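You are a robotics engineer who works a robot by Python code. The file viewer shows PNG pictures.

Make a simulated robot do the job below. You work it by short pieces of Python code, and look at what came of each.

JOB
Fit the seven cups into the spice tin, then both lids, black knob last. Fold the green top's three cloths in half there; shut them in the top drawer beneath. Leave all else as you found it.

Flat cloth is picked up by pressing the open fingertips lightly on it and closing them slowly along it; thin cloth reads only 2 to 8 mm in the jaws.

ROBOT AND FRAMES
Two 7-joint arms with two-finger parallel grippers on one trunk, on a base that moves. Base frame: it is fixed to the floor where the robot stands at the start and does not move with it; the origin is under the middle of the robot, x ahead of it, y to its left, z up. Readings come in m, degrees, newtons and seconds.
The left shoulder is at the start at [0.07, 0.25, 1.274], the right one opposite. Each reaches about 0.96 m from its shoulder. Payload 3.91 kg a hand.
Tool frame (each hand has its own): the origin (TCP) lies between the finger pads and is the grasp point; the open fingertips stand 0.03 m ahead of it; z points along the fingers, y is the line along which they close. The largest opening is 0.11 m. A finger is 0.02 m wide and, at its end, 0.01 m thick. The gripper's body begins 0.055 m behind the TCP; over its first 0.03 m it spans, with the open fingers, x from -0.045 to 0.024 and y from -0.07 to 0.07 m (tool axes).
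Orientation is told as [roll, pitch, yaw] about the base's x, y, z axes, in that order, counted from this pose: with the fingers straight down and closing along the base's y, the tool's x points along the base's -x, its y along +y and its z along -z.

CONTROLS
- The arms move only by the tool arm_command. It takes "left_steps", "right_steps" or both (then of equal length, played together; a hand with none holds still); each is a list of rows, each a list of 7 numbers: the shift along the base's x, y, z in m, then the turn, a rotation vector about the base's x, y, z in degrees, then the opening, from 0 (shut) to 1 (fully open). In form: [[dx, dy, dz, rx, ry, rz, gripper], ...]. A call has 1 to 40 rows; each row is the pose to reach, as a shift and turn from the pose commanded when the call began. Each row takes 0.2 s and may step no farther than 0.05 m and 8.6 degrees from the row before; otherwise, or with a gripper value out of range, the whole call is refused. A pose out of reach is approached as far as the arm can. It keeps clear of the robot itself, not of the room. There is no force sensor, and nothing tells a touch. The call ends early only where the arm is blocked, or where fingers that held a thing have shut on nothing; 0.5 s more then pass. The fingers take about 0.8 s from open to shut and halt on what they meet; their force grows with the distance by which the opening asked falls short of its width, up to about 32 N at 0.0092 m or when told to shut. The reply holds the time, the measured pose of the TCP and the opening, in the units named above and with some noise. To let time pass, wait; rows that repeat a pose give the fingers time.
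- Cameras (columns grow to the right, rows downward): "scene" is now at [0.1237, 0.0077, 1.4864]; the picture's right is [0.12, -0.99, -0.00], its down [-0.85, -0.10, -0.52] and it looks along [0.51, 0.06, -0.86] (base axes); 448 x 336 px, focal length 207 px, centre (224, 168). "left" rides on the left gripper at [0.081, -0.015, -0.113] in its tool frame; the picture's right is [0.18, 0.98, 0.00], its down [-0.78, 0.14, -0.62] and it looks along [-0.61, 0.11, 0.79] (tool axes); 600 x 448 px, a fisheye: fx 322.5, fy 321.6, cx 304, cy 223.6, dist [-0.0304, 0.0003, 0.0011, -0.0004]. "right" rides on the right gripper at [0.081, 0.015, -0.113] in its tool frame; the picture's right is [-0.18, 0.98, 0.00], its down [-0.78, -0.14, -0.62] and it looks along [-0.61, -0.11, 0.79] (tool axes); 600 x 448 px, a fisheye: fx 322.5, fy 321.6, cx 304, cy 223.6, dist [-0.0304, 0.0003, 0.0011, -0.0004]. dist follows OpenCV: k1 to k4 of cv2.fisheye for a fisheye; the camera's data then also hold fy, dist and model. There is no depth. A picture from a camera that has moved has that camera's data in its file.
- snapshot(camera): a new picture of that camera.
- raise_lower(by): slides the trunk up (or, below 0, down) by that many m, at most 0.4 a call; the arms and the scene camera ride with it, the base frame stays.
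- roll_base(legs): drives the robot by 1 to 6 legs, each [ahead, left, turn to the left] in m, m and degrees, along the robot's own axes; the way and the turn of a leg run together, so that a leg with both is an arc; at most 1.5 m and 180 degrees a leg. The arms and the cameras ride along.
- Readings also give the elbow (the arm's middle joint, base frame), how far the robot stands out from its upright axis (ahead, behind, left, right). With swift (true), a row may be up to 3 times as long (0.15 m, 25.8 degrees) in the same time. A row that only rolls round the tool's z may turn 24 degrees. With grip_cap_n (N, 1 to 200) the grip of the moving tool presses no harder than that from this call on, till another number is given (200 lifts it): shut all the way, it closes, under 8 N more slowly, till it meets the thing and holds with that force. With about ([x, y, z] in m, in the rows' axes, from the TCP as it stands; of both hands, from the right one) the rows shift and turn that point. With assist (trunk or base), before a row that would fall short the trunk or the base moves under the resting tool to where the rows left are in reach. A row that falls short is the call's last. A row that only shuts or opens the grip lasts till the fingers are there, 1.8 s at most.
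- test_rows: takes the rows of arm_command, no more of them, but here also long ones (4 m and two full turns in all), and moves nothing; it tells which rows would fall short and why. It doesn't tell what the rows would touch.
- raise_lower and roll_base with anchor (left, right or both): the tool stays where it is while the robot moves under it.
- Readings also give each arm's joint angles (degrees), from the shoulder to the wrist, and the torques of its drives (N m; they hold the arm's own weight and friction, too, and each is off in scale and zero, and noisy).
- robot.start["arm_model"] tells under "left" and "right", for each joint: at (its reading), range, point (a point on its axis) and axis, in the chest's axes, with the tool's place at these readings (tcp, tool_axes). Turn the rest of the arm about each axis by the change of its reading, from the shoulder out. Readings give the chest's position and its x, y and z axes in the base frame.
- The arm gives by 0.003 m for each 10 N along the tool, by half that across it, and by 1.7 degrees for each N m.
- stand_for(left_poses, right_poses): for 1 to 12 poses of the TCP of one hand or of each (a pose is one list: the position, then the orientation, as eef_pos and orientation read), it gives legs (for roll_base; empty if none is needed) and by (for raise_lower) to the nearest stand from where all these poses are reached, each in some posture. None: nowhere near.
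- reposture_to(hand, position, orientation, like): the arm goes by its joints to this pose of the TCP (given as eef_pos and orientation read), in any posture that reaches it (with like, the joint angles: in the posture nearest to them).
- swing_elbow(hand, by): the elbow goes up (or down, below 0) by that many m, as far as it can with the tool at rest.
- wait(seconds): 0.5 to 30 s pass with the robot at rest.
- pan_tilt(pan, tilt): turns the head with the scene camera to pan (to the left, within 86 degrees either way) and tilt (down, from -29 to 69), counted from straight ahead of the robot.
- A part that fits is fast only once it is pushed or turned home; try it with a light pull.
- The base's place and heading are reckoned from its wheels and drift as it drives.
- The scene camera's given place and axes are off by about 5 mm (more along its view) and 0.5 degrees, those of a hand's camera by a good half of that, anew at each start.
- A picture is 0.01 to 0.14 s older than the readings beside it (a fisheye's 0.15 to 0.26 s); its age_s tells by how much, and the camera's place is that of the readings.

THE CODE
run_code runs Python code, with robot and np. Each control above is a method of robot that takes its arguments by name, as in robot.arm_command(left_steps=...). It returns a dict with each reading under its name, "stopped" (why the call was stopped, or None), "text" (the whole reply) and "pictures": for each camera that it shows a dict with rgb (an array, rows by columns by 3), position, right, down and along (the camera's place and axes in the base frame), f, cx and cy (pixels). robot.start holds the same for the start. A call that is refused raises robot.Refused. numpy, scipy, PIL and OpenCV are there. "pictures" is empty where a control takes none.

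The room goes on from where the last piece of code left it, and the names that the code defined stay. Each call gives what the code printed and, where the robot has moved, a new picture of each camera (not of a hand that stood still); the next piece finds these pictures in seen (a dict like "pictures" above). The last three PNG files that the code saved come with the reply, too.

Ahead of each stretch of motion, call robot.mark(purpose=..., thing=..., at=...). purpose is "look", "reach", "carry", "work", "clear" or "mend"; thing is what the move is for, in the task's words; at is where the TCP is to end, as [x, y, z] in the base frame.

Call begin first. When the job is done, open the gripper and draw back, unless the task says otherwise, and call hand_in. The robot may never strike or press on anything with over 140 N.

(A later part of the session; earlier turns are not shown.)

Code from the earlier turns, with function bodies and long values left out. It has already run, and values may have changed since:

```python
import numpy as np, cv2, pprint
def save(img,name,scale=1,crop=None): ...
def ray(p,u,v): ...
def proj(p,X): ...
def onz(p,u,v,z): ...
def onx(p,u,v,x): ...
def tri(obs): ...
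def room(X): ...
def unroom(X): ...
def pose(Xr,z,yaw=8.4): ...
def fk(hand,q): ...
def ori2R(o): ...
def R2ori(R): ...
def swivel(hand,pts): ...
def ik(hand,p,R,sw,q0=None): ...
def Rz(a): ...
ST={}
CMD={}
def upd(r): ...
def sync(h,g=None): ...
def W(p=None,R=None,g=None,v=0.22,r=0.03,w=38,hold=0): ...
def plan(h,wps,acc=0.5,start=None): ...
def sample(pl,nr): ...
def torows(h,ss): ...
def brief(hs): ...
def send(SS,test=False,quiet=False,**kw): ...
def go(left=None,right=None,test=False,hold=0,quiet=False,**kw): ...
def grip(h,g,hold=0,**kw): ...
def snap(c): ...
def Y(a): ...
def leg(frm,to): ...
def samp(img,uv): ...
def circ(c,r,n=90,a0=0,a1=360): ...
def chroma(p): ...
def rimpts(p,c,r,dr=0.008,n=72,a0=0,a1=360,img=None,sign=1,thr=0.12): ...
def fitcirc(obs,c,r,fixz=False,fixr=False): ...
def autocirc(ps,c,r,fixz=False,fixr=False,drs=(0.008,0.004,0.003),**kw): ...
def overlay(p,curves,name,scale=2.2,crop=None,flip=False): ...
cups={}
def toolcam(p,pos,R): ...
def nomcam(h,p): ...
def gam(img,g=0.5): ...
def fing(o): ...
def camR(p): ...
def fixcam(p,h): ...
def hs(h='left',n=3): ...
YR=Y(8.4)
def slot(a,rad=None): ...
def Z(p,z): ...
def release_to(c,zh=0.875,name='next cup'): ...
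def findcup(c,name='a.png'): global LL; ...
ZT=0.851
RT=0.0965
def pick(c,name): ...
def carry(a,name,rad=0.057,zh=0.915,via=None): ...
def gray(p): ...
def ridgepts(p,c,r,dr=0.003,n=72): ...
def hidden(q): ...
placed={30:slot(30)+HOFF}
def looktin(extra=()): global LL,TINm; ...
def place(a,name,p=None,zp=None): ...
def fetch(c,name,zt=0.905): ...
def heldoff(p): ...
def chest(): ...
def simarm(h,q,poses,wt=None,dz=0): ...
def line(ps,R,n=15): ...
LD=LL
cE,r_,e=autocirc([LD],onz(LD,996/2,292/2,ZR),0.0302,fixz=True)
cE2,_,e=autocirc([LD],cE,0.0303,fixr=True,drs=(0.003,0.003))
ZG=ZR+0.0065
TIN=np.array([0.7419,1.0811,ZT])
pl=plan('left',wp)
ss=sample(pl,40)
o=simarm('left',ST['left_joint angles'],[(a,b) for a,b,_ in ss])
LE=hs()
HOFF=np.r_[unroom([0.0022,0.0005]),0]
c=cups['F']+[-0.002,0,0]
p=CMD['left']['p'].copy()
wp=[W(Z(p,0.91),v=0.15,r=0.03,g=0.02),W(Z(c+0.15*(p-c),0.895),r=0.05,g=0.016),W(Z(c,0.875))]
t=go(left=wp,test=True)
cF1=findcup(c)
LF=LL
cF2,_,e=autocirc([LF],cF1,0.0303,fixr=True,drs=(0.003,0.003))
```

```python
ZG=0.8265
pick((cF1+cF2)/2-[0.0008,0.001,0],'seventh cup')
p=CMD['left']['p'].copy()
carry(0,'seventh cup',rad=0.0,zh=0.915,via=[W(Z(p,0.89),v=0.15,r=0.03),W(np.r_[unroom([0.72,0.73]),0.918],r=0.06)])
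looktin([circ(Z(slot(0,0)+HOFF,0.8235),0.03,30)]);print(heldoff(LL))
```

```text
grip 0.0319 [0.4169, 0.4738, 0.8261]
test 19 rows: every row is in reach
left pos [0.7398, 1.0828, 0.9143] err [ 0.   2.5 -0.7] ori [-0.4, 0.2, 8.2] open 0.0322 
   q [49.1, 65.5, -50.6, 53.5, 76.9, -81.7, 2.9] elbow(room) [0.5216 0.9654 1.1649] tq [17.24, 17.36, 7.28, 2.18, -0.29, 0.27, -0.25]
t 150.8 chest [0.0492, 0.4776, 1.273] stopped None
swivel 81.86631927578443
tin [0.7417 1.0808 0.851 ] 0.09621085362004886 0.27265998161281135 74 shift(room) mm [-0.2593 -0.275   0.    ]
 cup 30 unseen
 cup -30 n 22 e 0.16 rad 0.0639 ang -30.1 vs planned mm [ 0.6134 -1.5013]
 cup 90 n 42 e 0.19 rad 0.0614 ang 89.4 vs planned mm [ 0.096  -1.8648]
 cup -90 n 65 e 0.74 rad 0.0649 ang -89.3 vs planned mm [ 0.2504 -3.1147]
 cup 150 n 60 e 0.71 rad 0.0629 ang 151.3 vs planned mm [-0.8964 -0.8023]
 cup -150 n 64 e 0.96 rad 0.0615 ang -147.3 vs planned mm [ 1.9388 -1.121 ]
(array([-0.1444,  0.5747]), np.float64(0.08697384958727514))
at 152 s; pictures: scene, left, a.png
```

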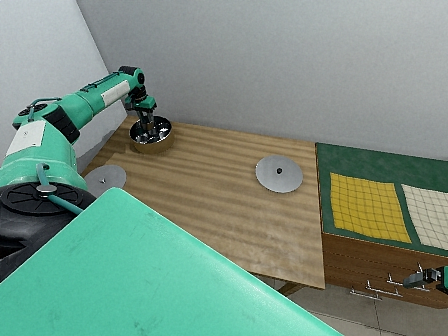

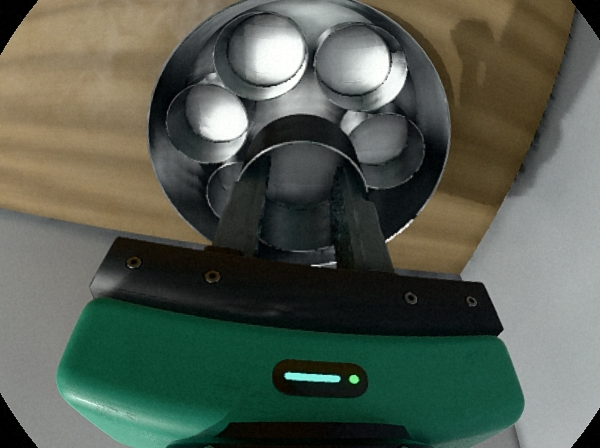

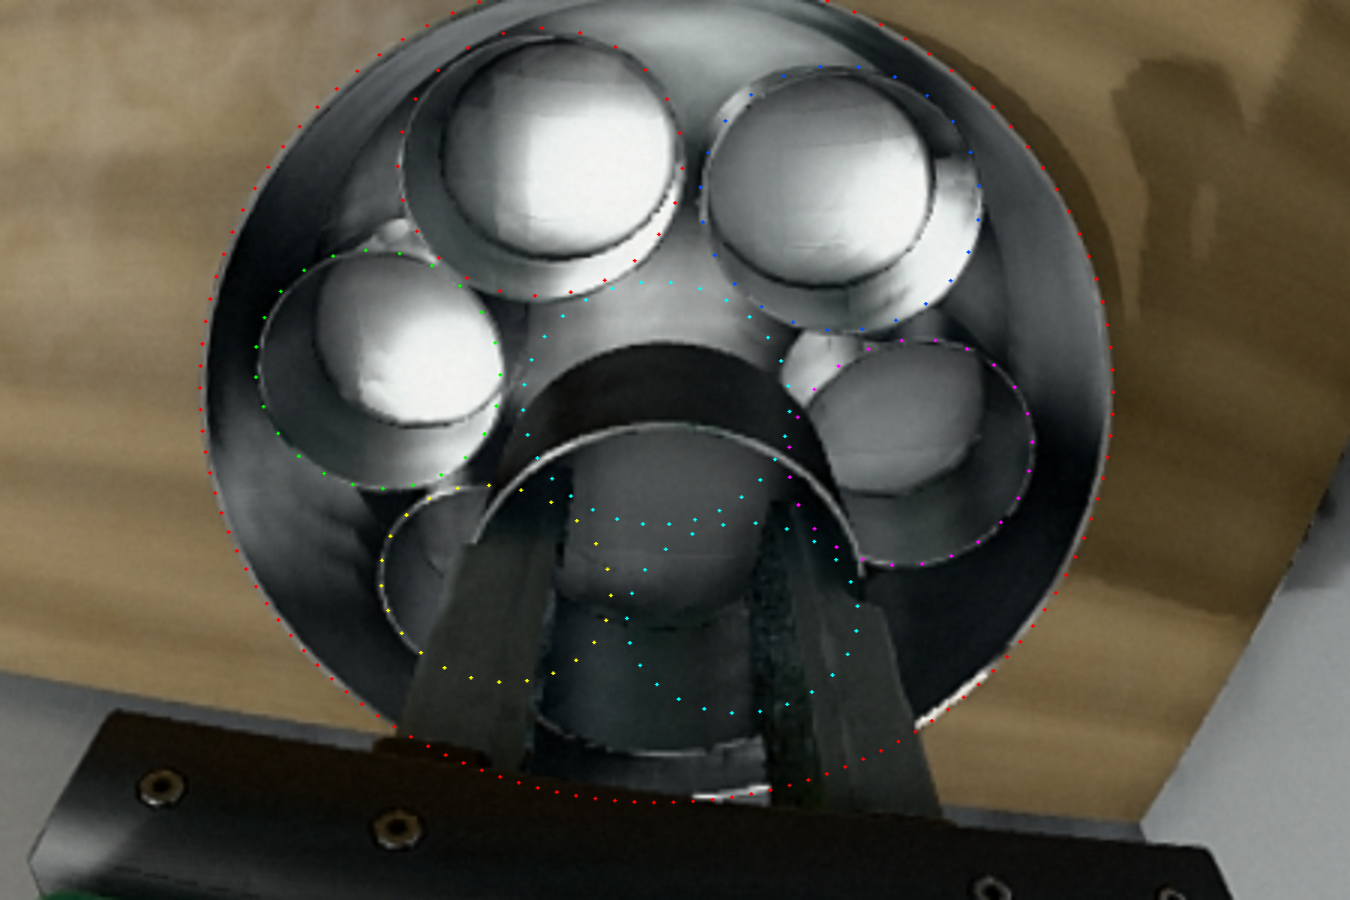

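```python
HC=LL['tcp'][:2]+unroom(heldoff(LL)[0]/1000)
TGT=TINm[:2]+unroom([0.0008,-0.0012])
d=TGT-HC;print('delta',d)
p=CMD['left']['p']+np.r_[d,0]
robot.mark(purpose='carry',thing='seventh cup into the spice tin',at=Z(p,0.832).tolist())
go(left=[W(Z(p,0.89),v=0.1,r=0.004),W(Z(p,0.877),v=0.06)])
looktin([circ(Z(TGT,0.8235),0.03,30)])
HC=LL['tcp'][:2]+unroom(heldoff(LL)[0]/1000);print('held vs tin (room mm)',room(HC-TINm[:2])*1000)
```

```text
delta [ 0.0031 -0.0036]
left pos [0.7426, 1.0782, 0.876] err [-0.3  1.5 -1. ] ori [-0.2, -0.1, 8.3] open 0.0322 
   q [47.1, 62.7, -50.6, 50.3, 76.1, -78.1, 2.0] elbow(room) [0.5269 0.9533 1.148 ] tq [15.84, 17.86, 6.88, 2.69, -0.08, 0.16, -0.18]
t 154.5 chest [0.0495, 0.4775, 1.273] stopped None
tin [0.7415 1.0809 0.851 ] 0.09610660062201479 0.2433678248723195 66 shift(room) mm [-0.4257 -0.1476  0.    ]
 cup 30 unseen
 cup -30 n 14 e 0.14 rad 0.0642 ang -29.8 vs planned mm [ 0.9169 -1.2291]
 cup 90 n 49 e 0.25 rad 0.0617 ang 89.2 vs planned mm [ 0.2166 -1.373 ]
 cup -90 n 53 e 0.43 rad 0.0637 ang -89.0 vs planned mm [ 0.3823 -1.7546]
 cup 150 n 69 e 0.72 rad 0.0619 ang 150.4 vs planned mm [ 0.2019 -0.294 ]
 cup -150 n 71 e 0.80 rad 0.0610 ang -147.0 vs planned mm [ 2.373  -0.9663]
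held vs tin (room mm) [ 0.2188 -2.4591]
at 156 s; pictures: scene, left, a.png
```

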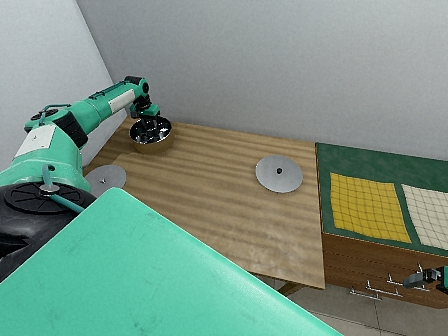

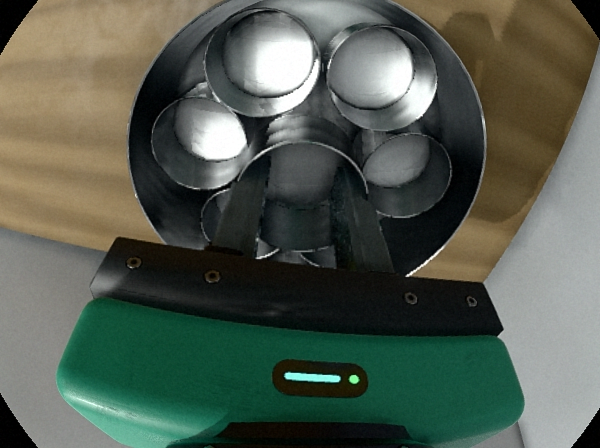

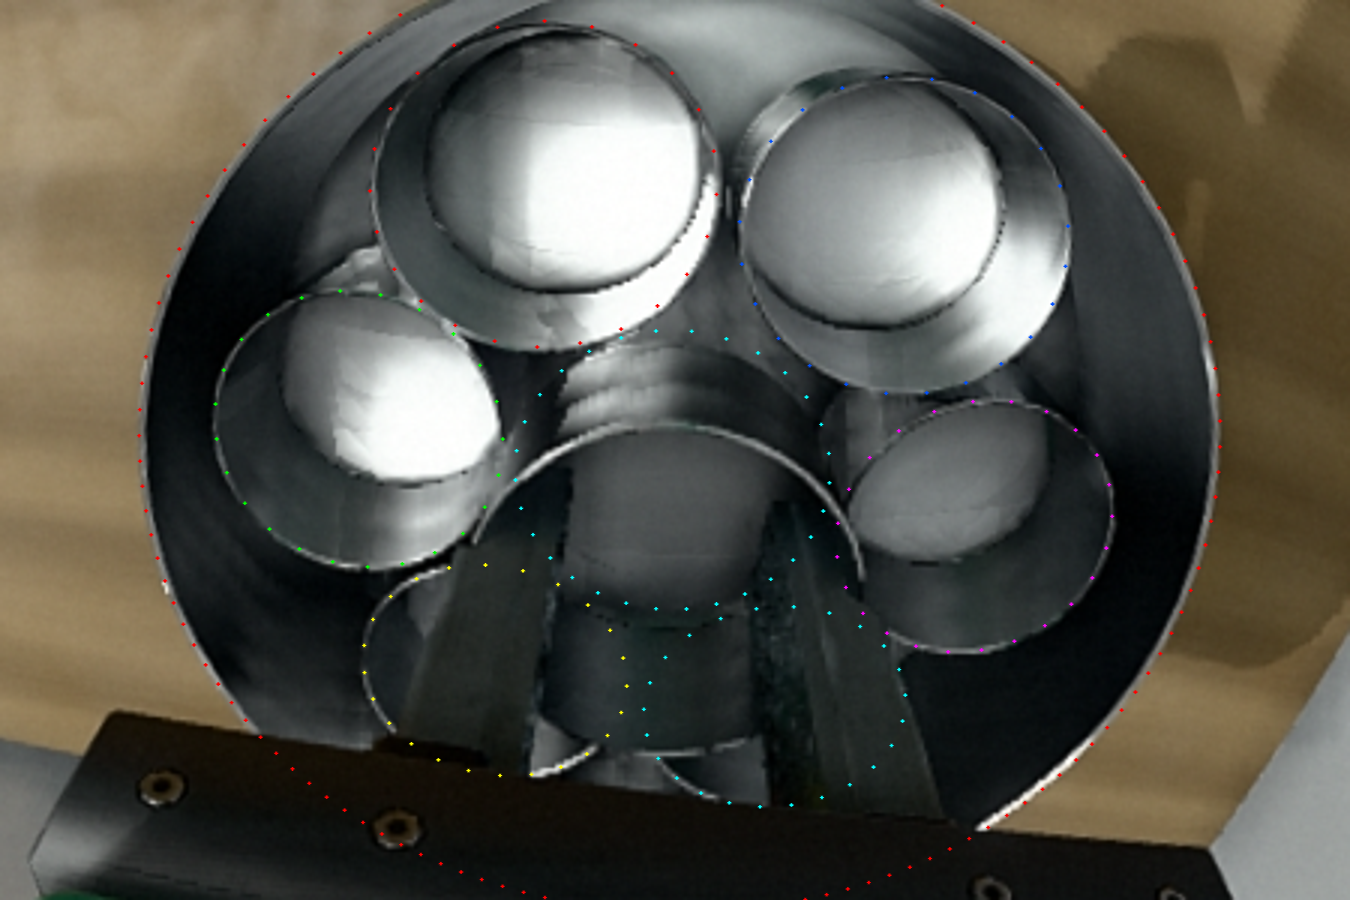

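```python
p=CMD['left']['p']+np.r_[unroom([0.0016,0.002]),0]
robot.mark(purpose='carry',thing='seventh cup into the spice tin',at=Z(p,0.832).tolist())
g=CMD['left']['g'];R=CMD['left']['R']
zs=[0.8765,0.874,0.869,0.862,0.852,0.843,0.836,0.8325]
r=send({'left':[(Z(p,z),R,g) for z in zs]})
placed[0]=Z(TINm,0)+np.r_[unroom([0.0018,-0.0004]),0]
LL=hs();save(LL['rgb'],'a.png',2.2)
```

```text
left pos [0.7448, 1.0798, 0.8315] err [ 0.6  0.9 -1. ] ori [-0.3, -0.1, 8.3] open 0.0322 
   q [45.9, 58.4, -50.4, 43.1, 75.3, -74.4, -1.5] elbow(room) [0.5361 0.9335 1.1279] tq [16.42, 17.86, 5.7, 1.75, -0.35, 0.22, -0.24]
t 158.3 chest [0.0496, 0.4775, 1.273] stopped None
at 160 s; pictures: scene, left, a.png
```

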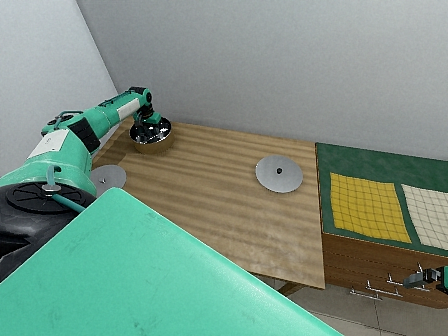

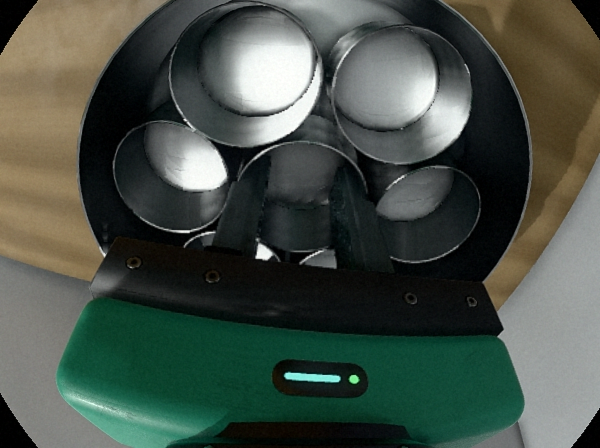

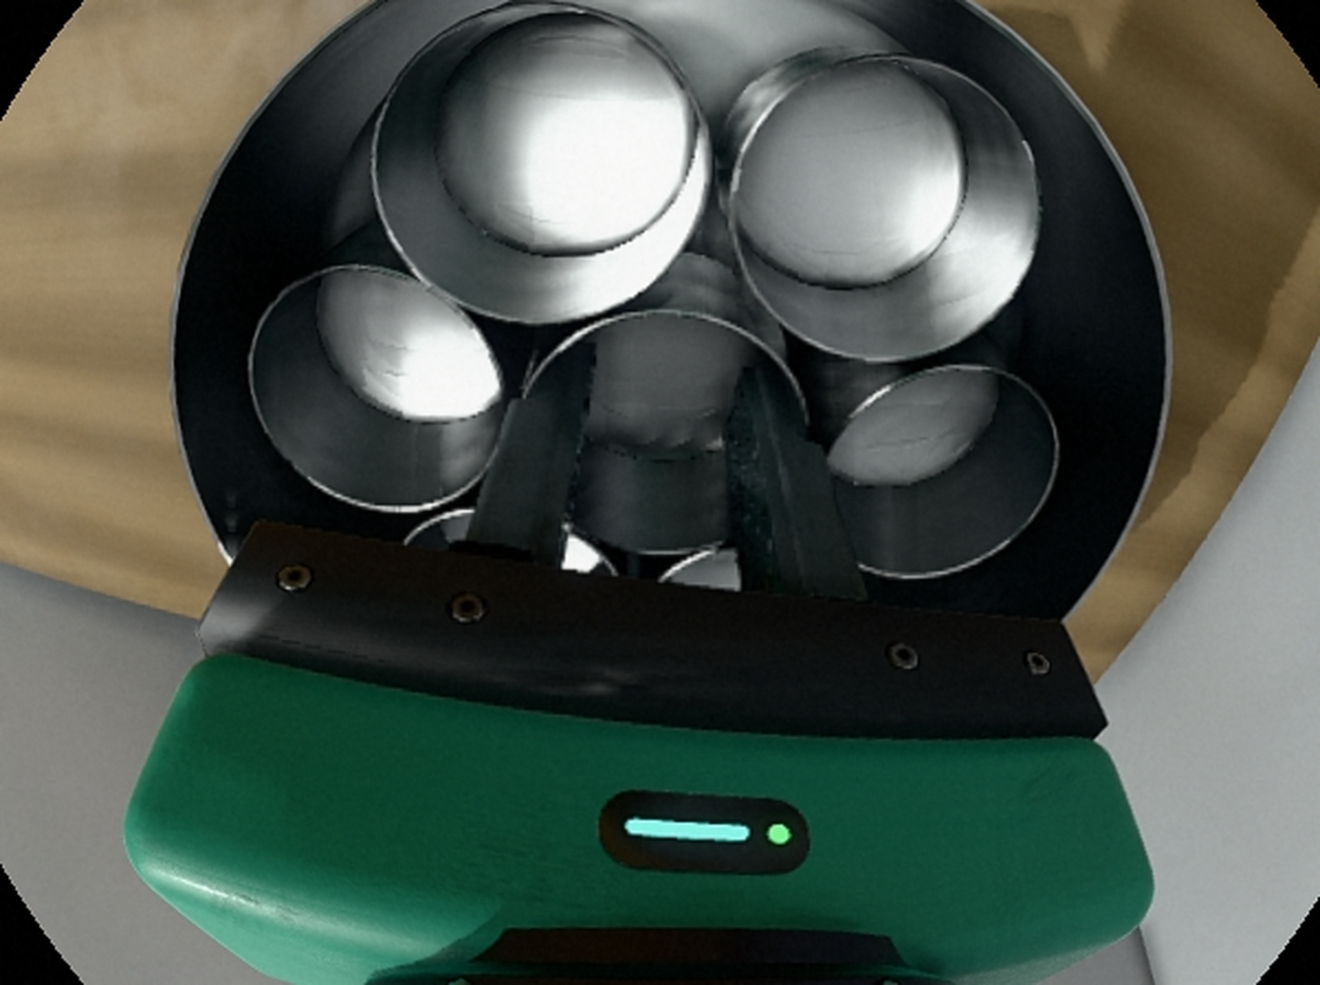

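```python
save(LE['rgb'],'a.png',8,(480,255,600,365));save(LD['rgb'],'b.png',8,(520,215,600,325))
X,e=tri([(LD,1172/2,561/2),(LE,1070/2,661/2)]);print(X,e,room(X))
kn=np.r_[unroom([0.607,1.048]),0.80]
p=CMD['left']['p'].copy()
wp=[W(Z(p,0.915),v=0.15,r=0.03,g=0.02),W(Z(kn,0.90),g=0.045)]
ss=sample(plan('left',wp),30)
o=simarm('left',ST['left_joint angles'],[(a,b) for a,b,_ in ss]+line([Z(kn,0.9),Z(kn,0.82)],YR));print('max elbow Y',max(x[1][1] for x in o),o[29],o[-1])
```

```text
[0.4519 1.1434 0.7929] [array([0.3, 0.3]), array([-0.3, -0.4])] [0.6141 1.0651 0.7929]
max elbow Y 1.0574800584805981 (array([ 19.1756, 107.5603, -70.7108,  98.1162, 106.1789, -39.413 ,   6.0205]), array([0.367 , 1.054 , 1.3723]), np.float64(139.51628774265635), np.float64(3.925231146709438e-16)) (array([ 16.6917,  98.2284, -72.775 ,  91.2136, 102.06  , -34.7508,   7.7314]), array([0.3919, 1.0575, 1.3116]), np.float64(140.98921886738498), np.float64(4.335559509131367e-16))
at 160 s; pictures: a.png, b.png
```

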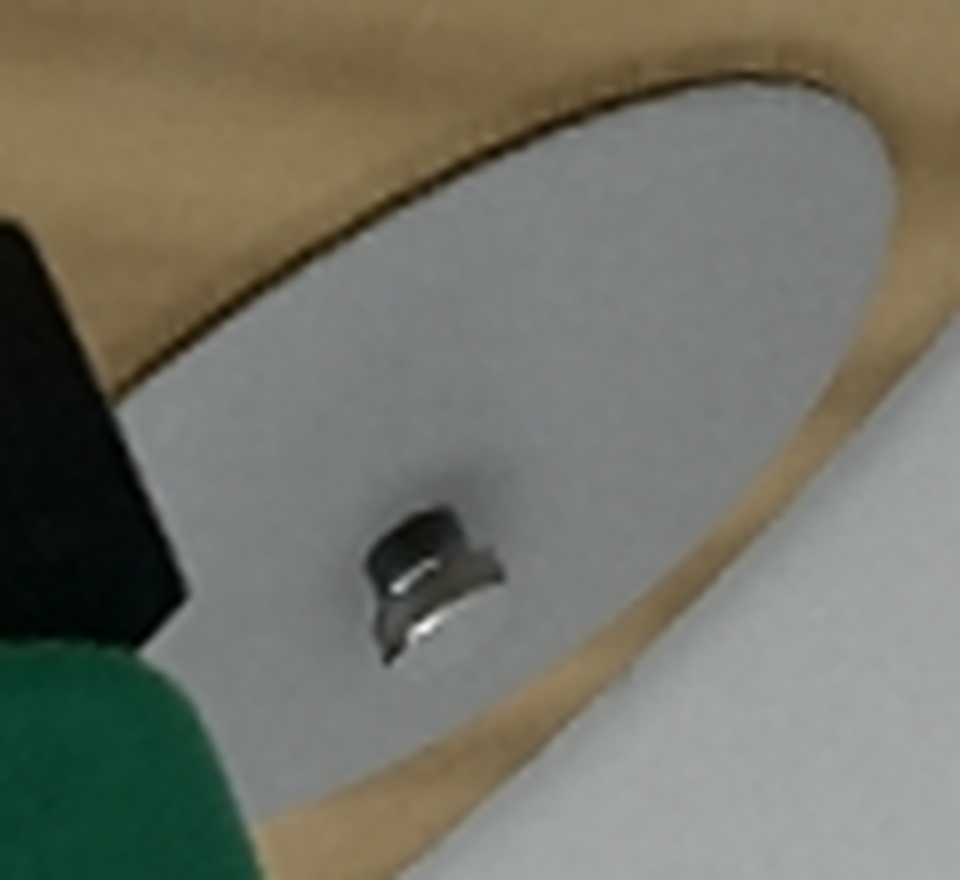

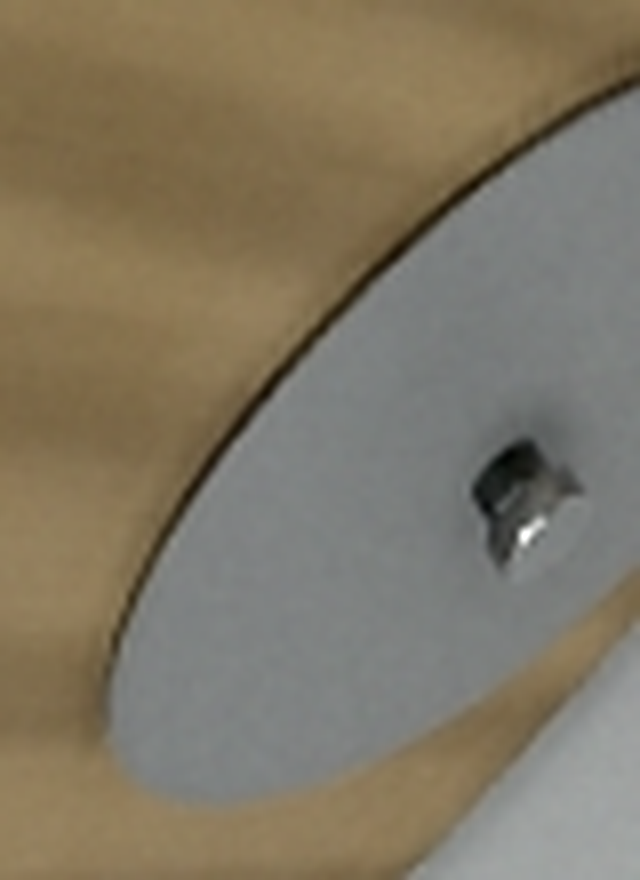

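```python
X,e=tri([(LD,520+550/8,215+540/8),(LE,480+455/8,255+628/8)]);print(X,e,room(X))
p=CMD['left']['p'].copy()
robot.mark(purpose='clear',thing='cup in the spice tin',at=Z(p,0.915).tolist())
grip('left',0.022,quiet=True)
go(left=[W(Z(p,0.915),v=0.15,g=0.022)],quiet=True)
robot.mark(purpose='reach',thing='inner lid (elbow lowered to clear the wall)',at=Z(kn,0.90).tolist())
r=upd(robot.swing_elbow(hand='left',by=-0.09));brief(['left'])
LT=hs();save(LT['rgb'],'a.png',3,(80,0,530,300))
kn=np.r_[unroom([0.609,1.054]),0.80]
wp=[W(Z(kn,0.90),g=0.045)]
ss=sample(plan('left',wp),30)
o=simarm('left',ST['left_joint angles'],[(a,b) for a,b,_ in ss]+line([Z(kn,0.9),Z(kn,0.82)],YR));print('max elbow Y',max(x[1][1] for x in o),o[29],o[-1])
assert max(x[1][1] for x in o)<1.075
go(left=wp)
LK=hs();save(LK['rgb'],'b.png',2.2)
```

```text
[0.4488 1.1387 0.8002] [array([0.1, 0.1]), array([-0.1, -0.1])] [0.6103 1.0609 0.8002]
left pos [0.7442, 1.0801, 0.9144] err [ 0.   1.2 -0.6] ori [-0.4, 0.1, 8.3] open 0.0218 
   q [35.8, 50.2, -3.4, 53.1, 41.9, -97.1, -6.1] elbow(room) [0.5256 0.91   1.0749] tq [17.4, 20.43, 4.35, 6.89, -0.24, 0.27, -0.28]
t 163.8 chest [0.0498, 0.4772, 1.272] stopped None
max elbow Y 1.0017381880771805 (array([ -29.9546,   45.4627,   47.2937,   97.0308,   53.0479, -101.0065,   -6.2163]), array([0.2474, 0.9985, 1.0311]), np.float64(56.440040264543164), np.float64(6.030054506389723e-16)) (array([-27.68  ,  42.435 ,  40.0227,  90.1542,  49.0695, -91.8613,  -8.8351]), array([0.2455, 0.9822, 1.011 ]), np.float64(58.16950875175039), np.float64(3.554447978966673e-16))
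left pos [0.4481, 1.1324, 0.8988] err [-0.4  0.7 -1.2] ori [0.0, 0.0, 8.7] open 0.0449 
   q [-30.1, 44.9, 48.1, 96.9, 52.8, -101.0, -6.6] elbow(room) [0.2462 0.9957 1.0309] tq [-0.06, 20.53, 7.08, 4.32, -0.31, 0.27, -0.29]
t 166.7 chest [0.0478, 0.4774, 1.2729] stopped None
at 167 s; pictures: scene, left, a.png, b.png
```

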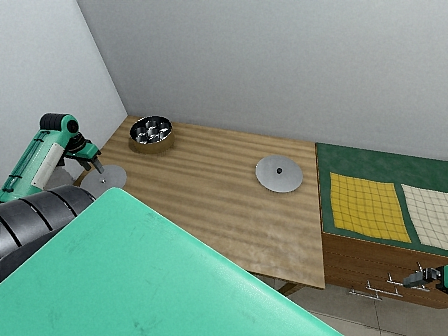

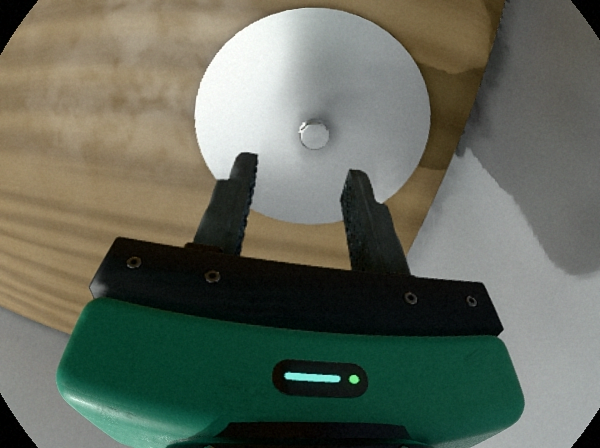

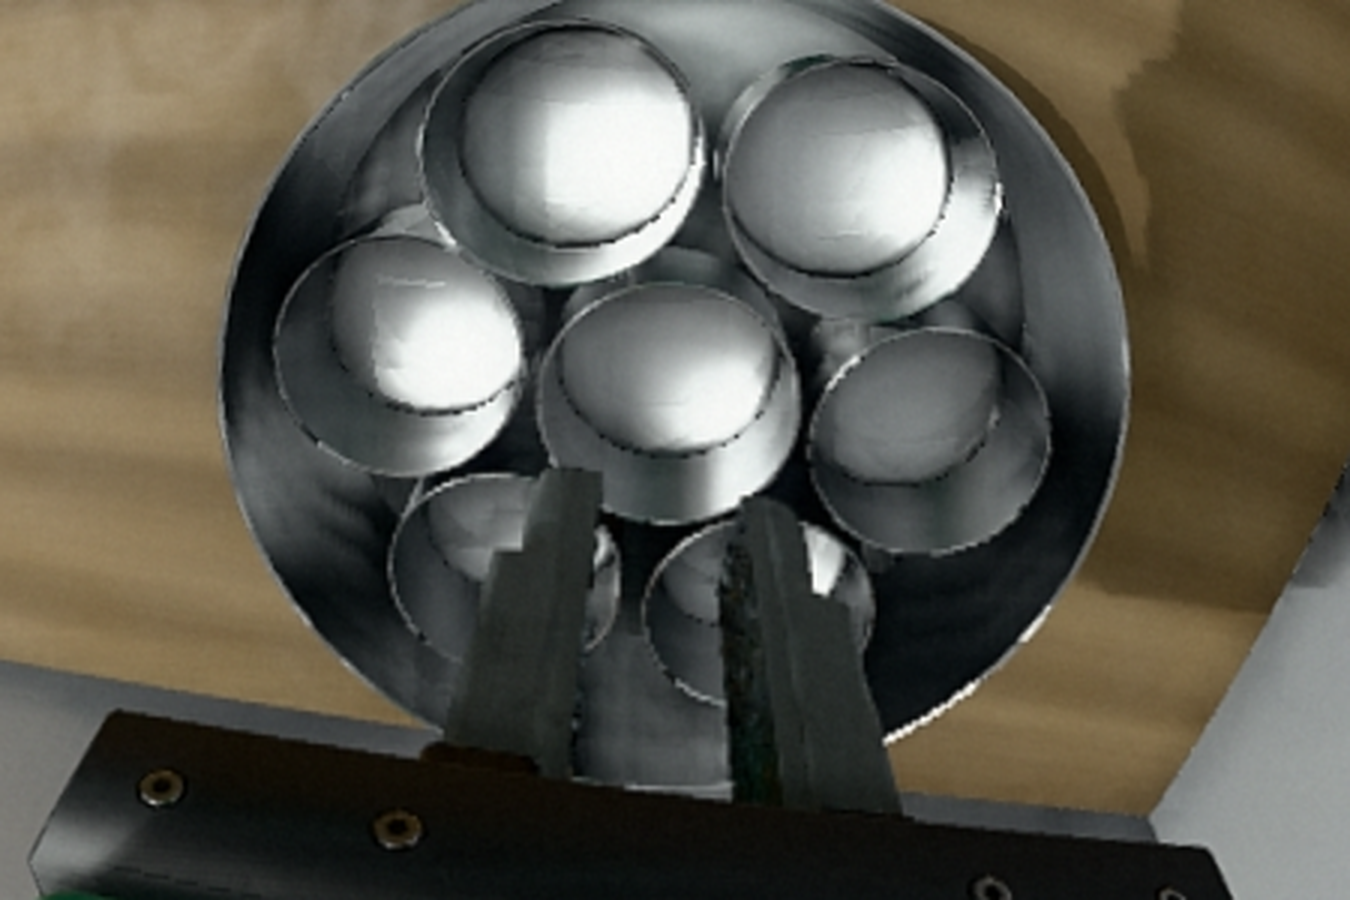

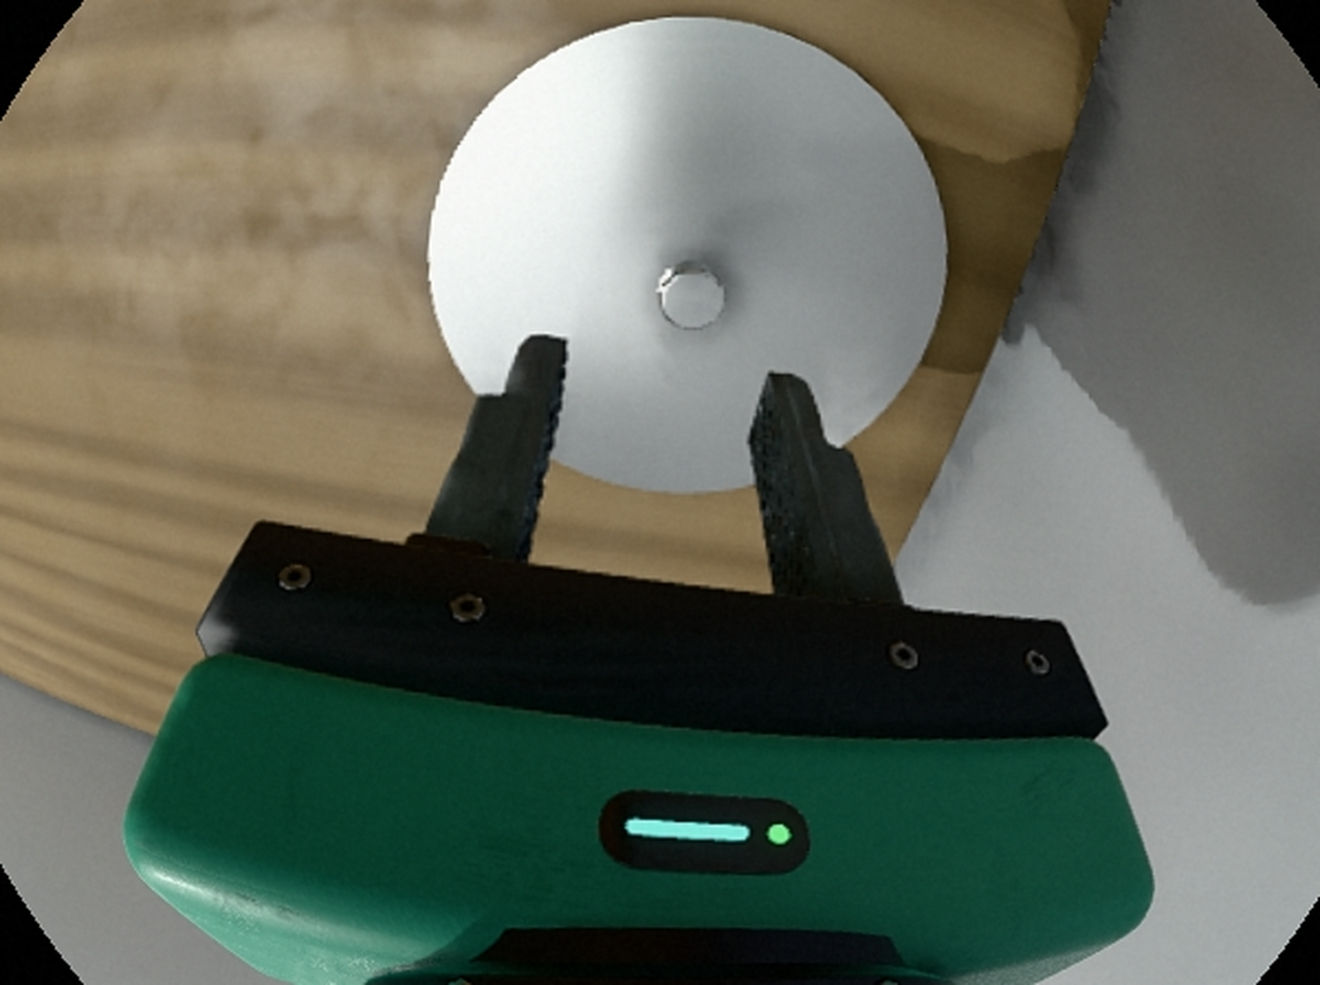

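```python
X,e=tri([(LD,520+550/8,215+540/8),(LE,480+455/8,255+628/8),(LK,693/2.2,299/2.2)]);print('knob top',X,e);KT=X
c,r_,e=autocirc([LK],Z(KT,0.782),0.092,fixz=True,a0=50,a1=325);print(c,r_,e)
oK=rimpts(LK,c,r_,0.003,n=100);oK=np.array([q for q in oK if not(q[1]>170 and (205<q[0]<255 or 340<q[0]<390))])
oE=np.array([(120,405),(300,262),(500,145),(700,85),(800,90),(880,140),(893,220),(850,345),(720,520),(550,675),(400,770),(270,822)])/8+[480,255]
oD=np.array([(630,82),(450,210),(300,355),(170,530),(110,690),(130,770),(200,805),(330,780),(480,700),(600,605)])/8+[520,215]
print('multi',fitcirc([(LK,oK),(LE,oE),(LD,oD)],c,r_))
for z in(0.778,0.780,0.782,0.784): print(fitcirc([(LK,oK)],Z(c,z),r_,fixz=True))
print('knob radius',np.linalg.norm(onz(LK,724/2.2,299/2.2,KT[2])-onz(LK,662/2.2,299/2.2,KT[2]))/2)
print('stem base',[onz(LE,480+u/8,255+v/8,0.781) for u,v in((368,570),(455,512))])
save(LK['rgb'],'a.png',12,(285,105,345,165))
cT,rT,e=autocirc([LT],TIN,RT,fixz=True,a0=65,a1=320,drs=(0.004,0.003));print('tin',cT,rT,e)
```

```text
knob top [0.4502 1.1428 0.7985] [array([-0.1,  0.3]), array([ 0.3, -0.4]), array([-0.3,  0.1])]
[0.4507 1.1427 0.782 ] 0.09221239695722278 0.12724742665077537
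multi (array([0.451 , 1.1429, 0.7808]), np.float64(0.09264791919245038), np.float64(0.1785308525478979))
(array([0.452 , 1.1433, 0.778 ]), np.float64(0.0937766642523418), np.float64(0.16729386398753482))
(array([0.4513, 1.143 , 0.78  ]), np.float64(0.09297171329059291), np.float64(0.16729150265566034))
(array([0.4506, 1.1427, 0.782 ]), np.float64(0.09216675615223266), np.float64(0.16729822639023428))
(array([0.4499, 1.1424, 0.784 ]), np.float64(0.09136181542153711), np.float64(0.16729215483709856))
knob radius 0.009950582240950842
stem base [array([0.4601, 1.1424, 0.781 ]), array([0.4456, 1.1487, 0.781 ])]
tin [0.7417 1.081  0.851 ] 0.09618206248116581 0.16194315755810412
at 167 s; pictures: a.png
```

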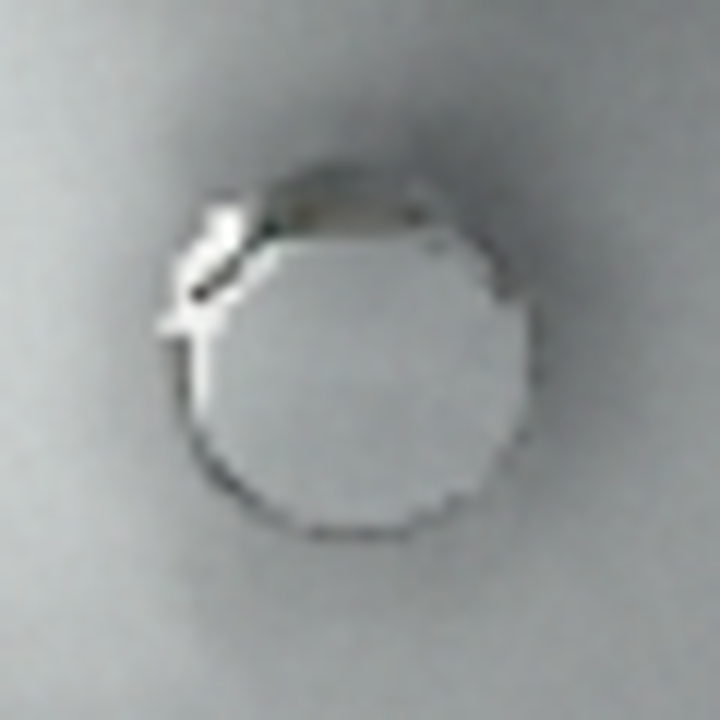

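```python
err=np.array([-0.0002,0.0008,-0.001])
k=np.array([0.4508,1.1428,0.815])-err
robot.mark(purpose='reach',thing='inner lid',at=k.tolist())
go(left=[W(Z(k,0.85),v=0.14,r=0.01,g=0.04),W(k,v=0.1,g=0.036)])
grip('left',0.0,hold=1,grip_cap_n=25)
LG=hs();save(LG['rgb'],'b.png',2)
assert 0.012<ST['left_opening']<0.026
TIN=cT.copy()
h=Z(TIN,0.912)-err
robot.mark(purpose='carry',thing='inner lid to the spice tin',at=h.tolist())
wp=[W(Z(k,0.918),v=0.14,r=0.025),W(h,v=0.18)]
go(left=wp)
LH=hs();save(LH['rgb'],'a.png',2.2)
```

```text
left pos [0.4508, 1.1425, 0.8157] err [-0.2  0.5 -0.3] ori [0.0, -0.3, 8.6] open 0.0349 
   q [-27.1, 42.6, 40.7, 87.6, 49.0, -90.8, -10.6] elbow(room) [0.25   0.9801 1.0119] tq [-0.65, 19.55, 6.22, 4.4, -0.2, 0.05, -0.23]
t 168.1 chest [0.0475, 0.477, 1.273] stopped None
left pos [0.4507, 1.1422, 0.8157] err [-0.3  0.2 -0.3] ori [0.0, -0.2, 8.6] open 0.0208 
   q [-27.2, 42.6, 40.8, 87.8, 49.0, -90.9, -10.5] elbow(room) [0.25   0.9801 1.0119] tq [-0.42, 20.24, 7.3, 5.47, -0.21, 0.07, -0.2]
t 169.1 chest [0.0478, 0.4773, 1.2729] stopped None
left pos [0.7421, 1.0814, 0.9118] err [ 0.2  1.2 -1.2] ori [-0.1, -0.1, 8.7] open 0.0208 
   q [35.4, 52.5, -8.1, 53.5, 46.7, -95.1, -3.9] elbow(room) [0.5211 0.9209 1.084 ] tq [16.79, 20.13, 5.31, 6.24, -0.27, 0.28, -0.22]
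t 172.2 chest [0.0494, 0.4775, 1.2719] stopped None
at 172 s; pictures: scene, left, b.png, a.png
```

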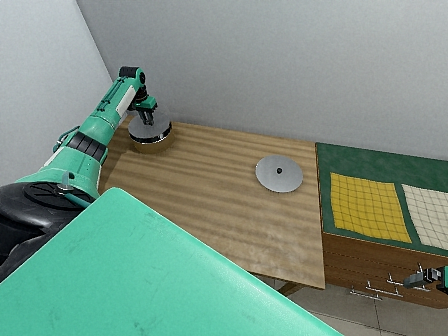

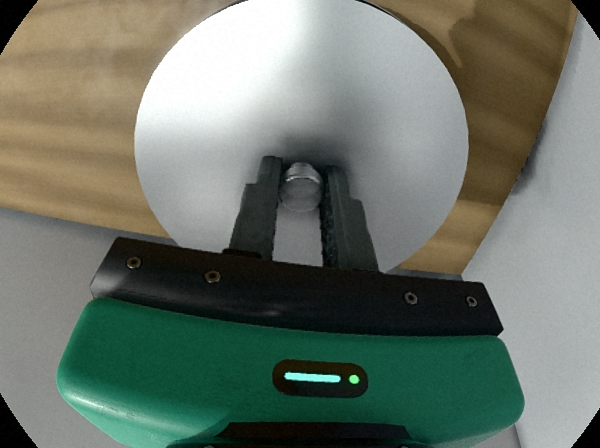

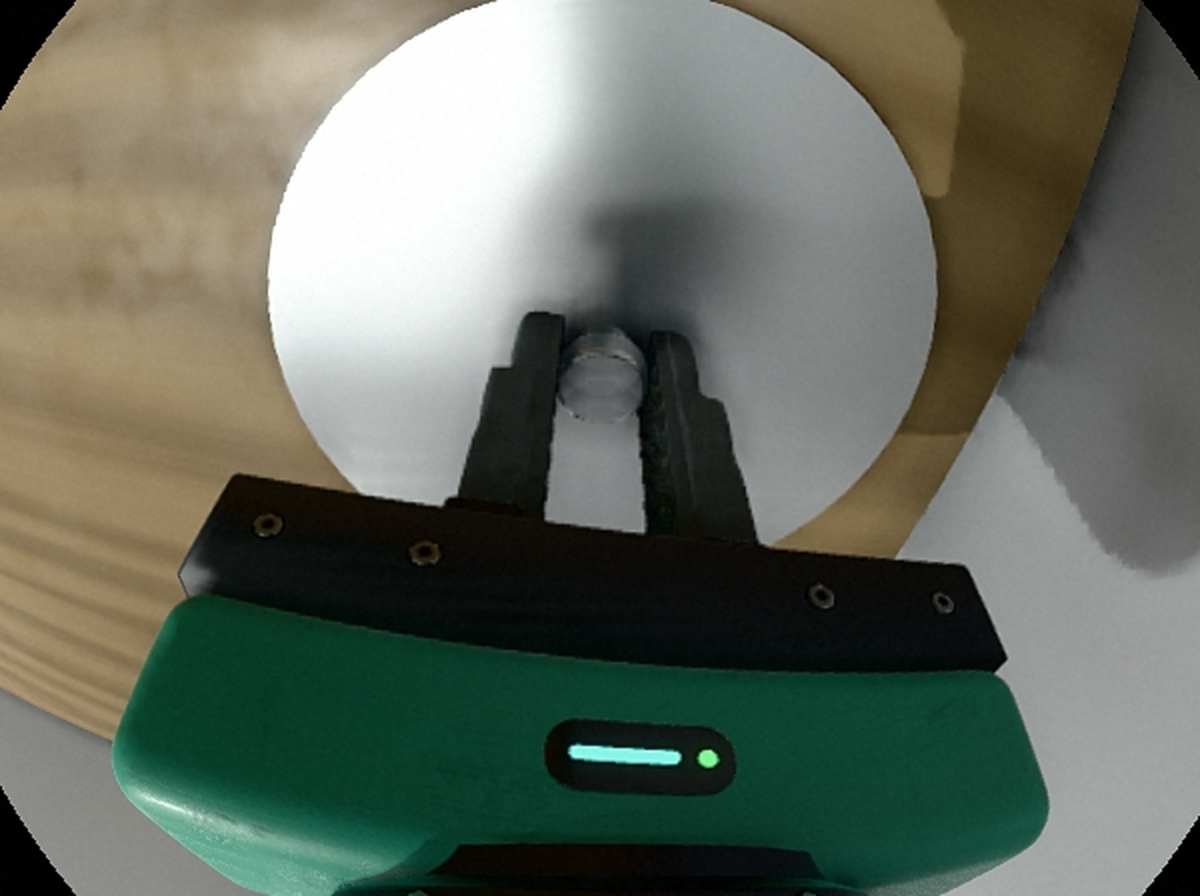

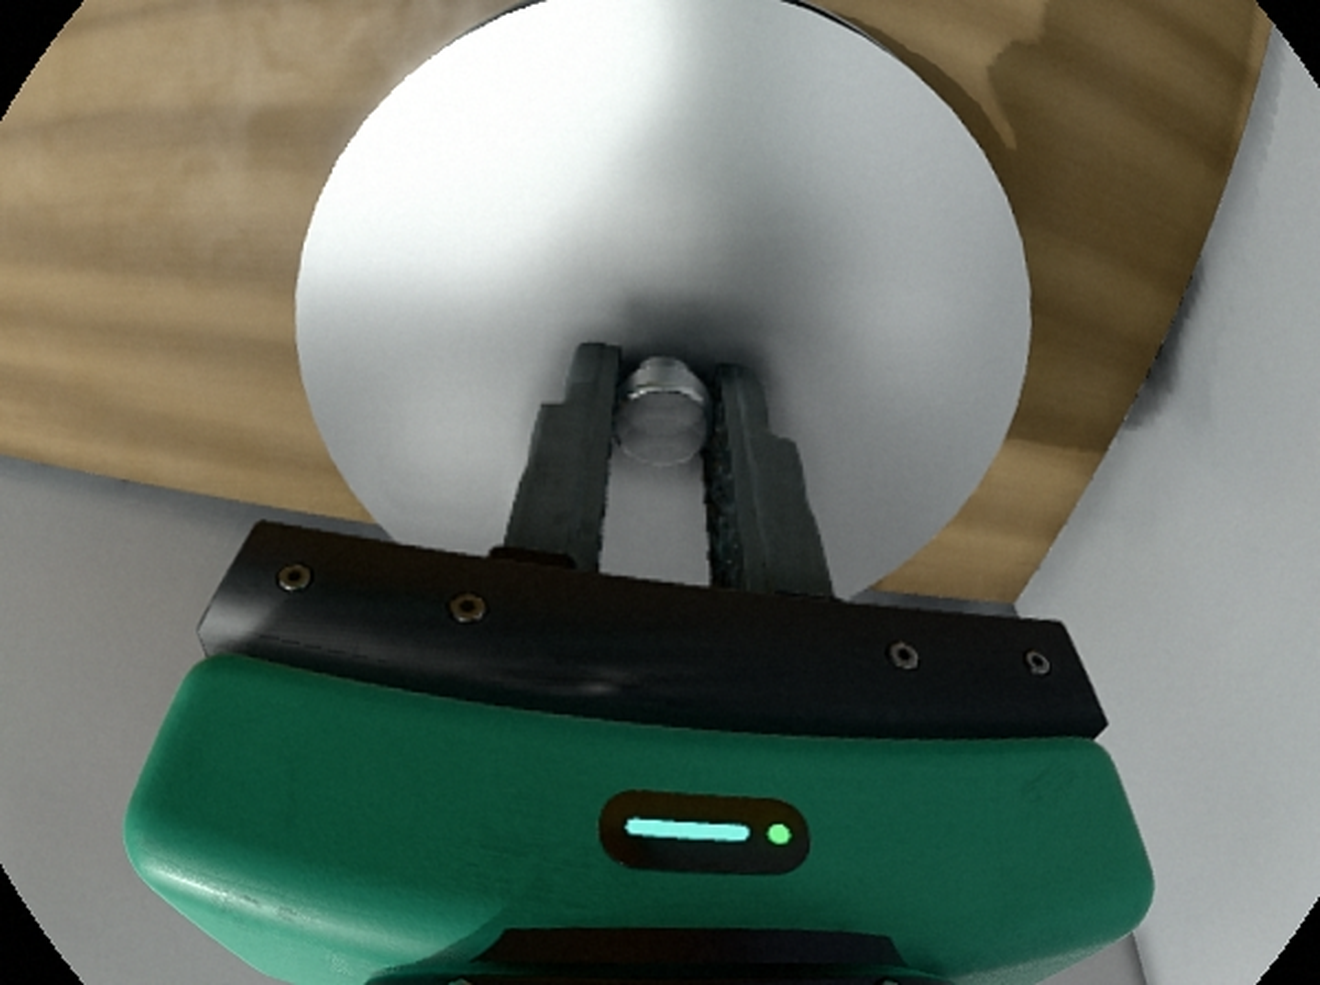

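```python
def lidfit(p,r,dz,fixr=False,fixz=True,arcs=((62,140),(235,318))):
    c=p['tcp']+[0,0,-dz]
    for dr in(0.006,0.003):
        o=np.vstack([rimpts(p,c,r,dr,a0=a,a1=b,n=45) for a,b in arcs]);c,r_,e=fitcirc([(p,o)],c,r,fixz=fixz,fixr=fixr)
    return c,r_,e
for p in(LG,LH):
    print(lidfit(p,0.0926,0.0345), p['tcp'],'|',lidfit(p,0.0926,0.0345,fixr=True,fixz=False))
cl,rl,e=lidfit(LH,0.0926,0.0345)
d=(TIN-cl)[:2];print('delta',d)
overlay(LH,[circ(cl,rl,100),circ(TIN,0.0958,100)],'a.png',3,(80,0,530,300))
assert np.linalg.norm(d)<0.004
p=CMD['left']['p']+np.r_[d,0]+[0,0.0002,0]
robot.mark(purpose='carry',thing='inner lid into the spice tin',at=Z(p,0.861).tolist())
g=0;R=CMD['left']['R']
r=send({'left':[(Z(p,z),R,g) for z in [0.906,0.898,0.892,0.887,0.881,0.874,0.868,0.863,0.8605]]})
LI=hs();save(LI['rgb'],'b.png',2.2)
```

```text
(array([0.4519, 1.1424, 0.7812]), np.float64(0.09324701414834234), np.float64(0.16327222573595798)) [0.4507 1.1422 0.8157] | (array([0.4513, 1.1422, 0.7822]), 0.0926, np.float64(0.16421250744077168))
(array([0.7433, 1.0816, 0.8773]), np.float64(0.09321529855614452), np.float64(0.2621279727623159)) [0.7421 1.0814 0.9118] | (array([0.7428, 1.0815, 0.8783]), 0.0926, np.float64(0.2354233256590243))
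delta [-0.0017 -0.0006]
left pos [0.7404, 1.0808, 0.8607] err [0.2 1.  0.2] ori [-0.2, -0.2, 8.7] open 0.0208 
   q [34.2, 50.0, -8.6, 48.6, 45.6, -89.3, -5.7] elbow(room) [0.5205 0.9097 1.0691] tq [15.24, 20.06, 4.34, 5.97, -0.13, 0.1, -0.21]
t 174.2 chest [0.0494, 0.477, 1.2719] stopped None
at 174 s; pictures: scene, left, a.png, b.png
```

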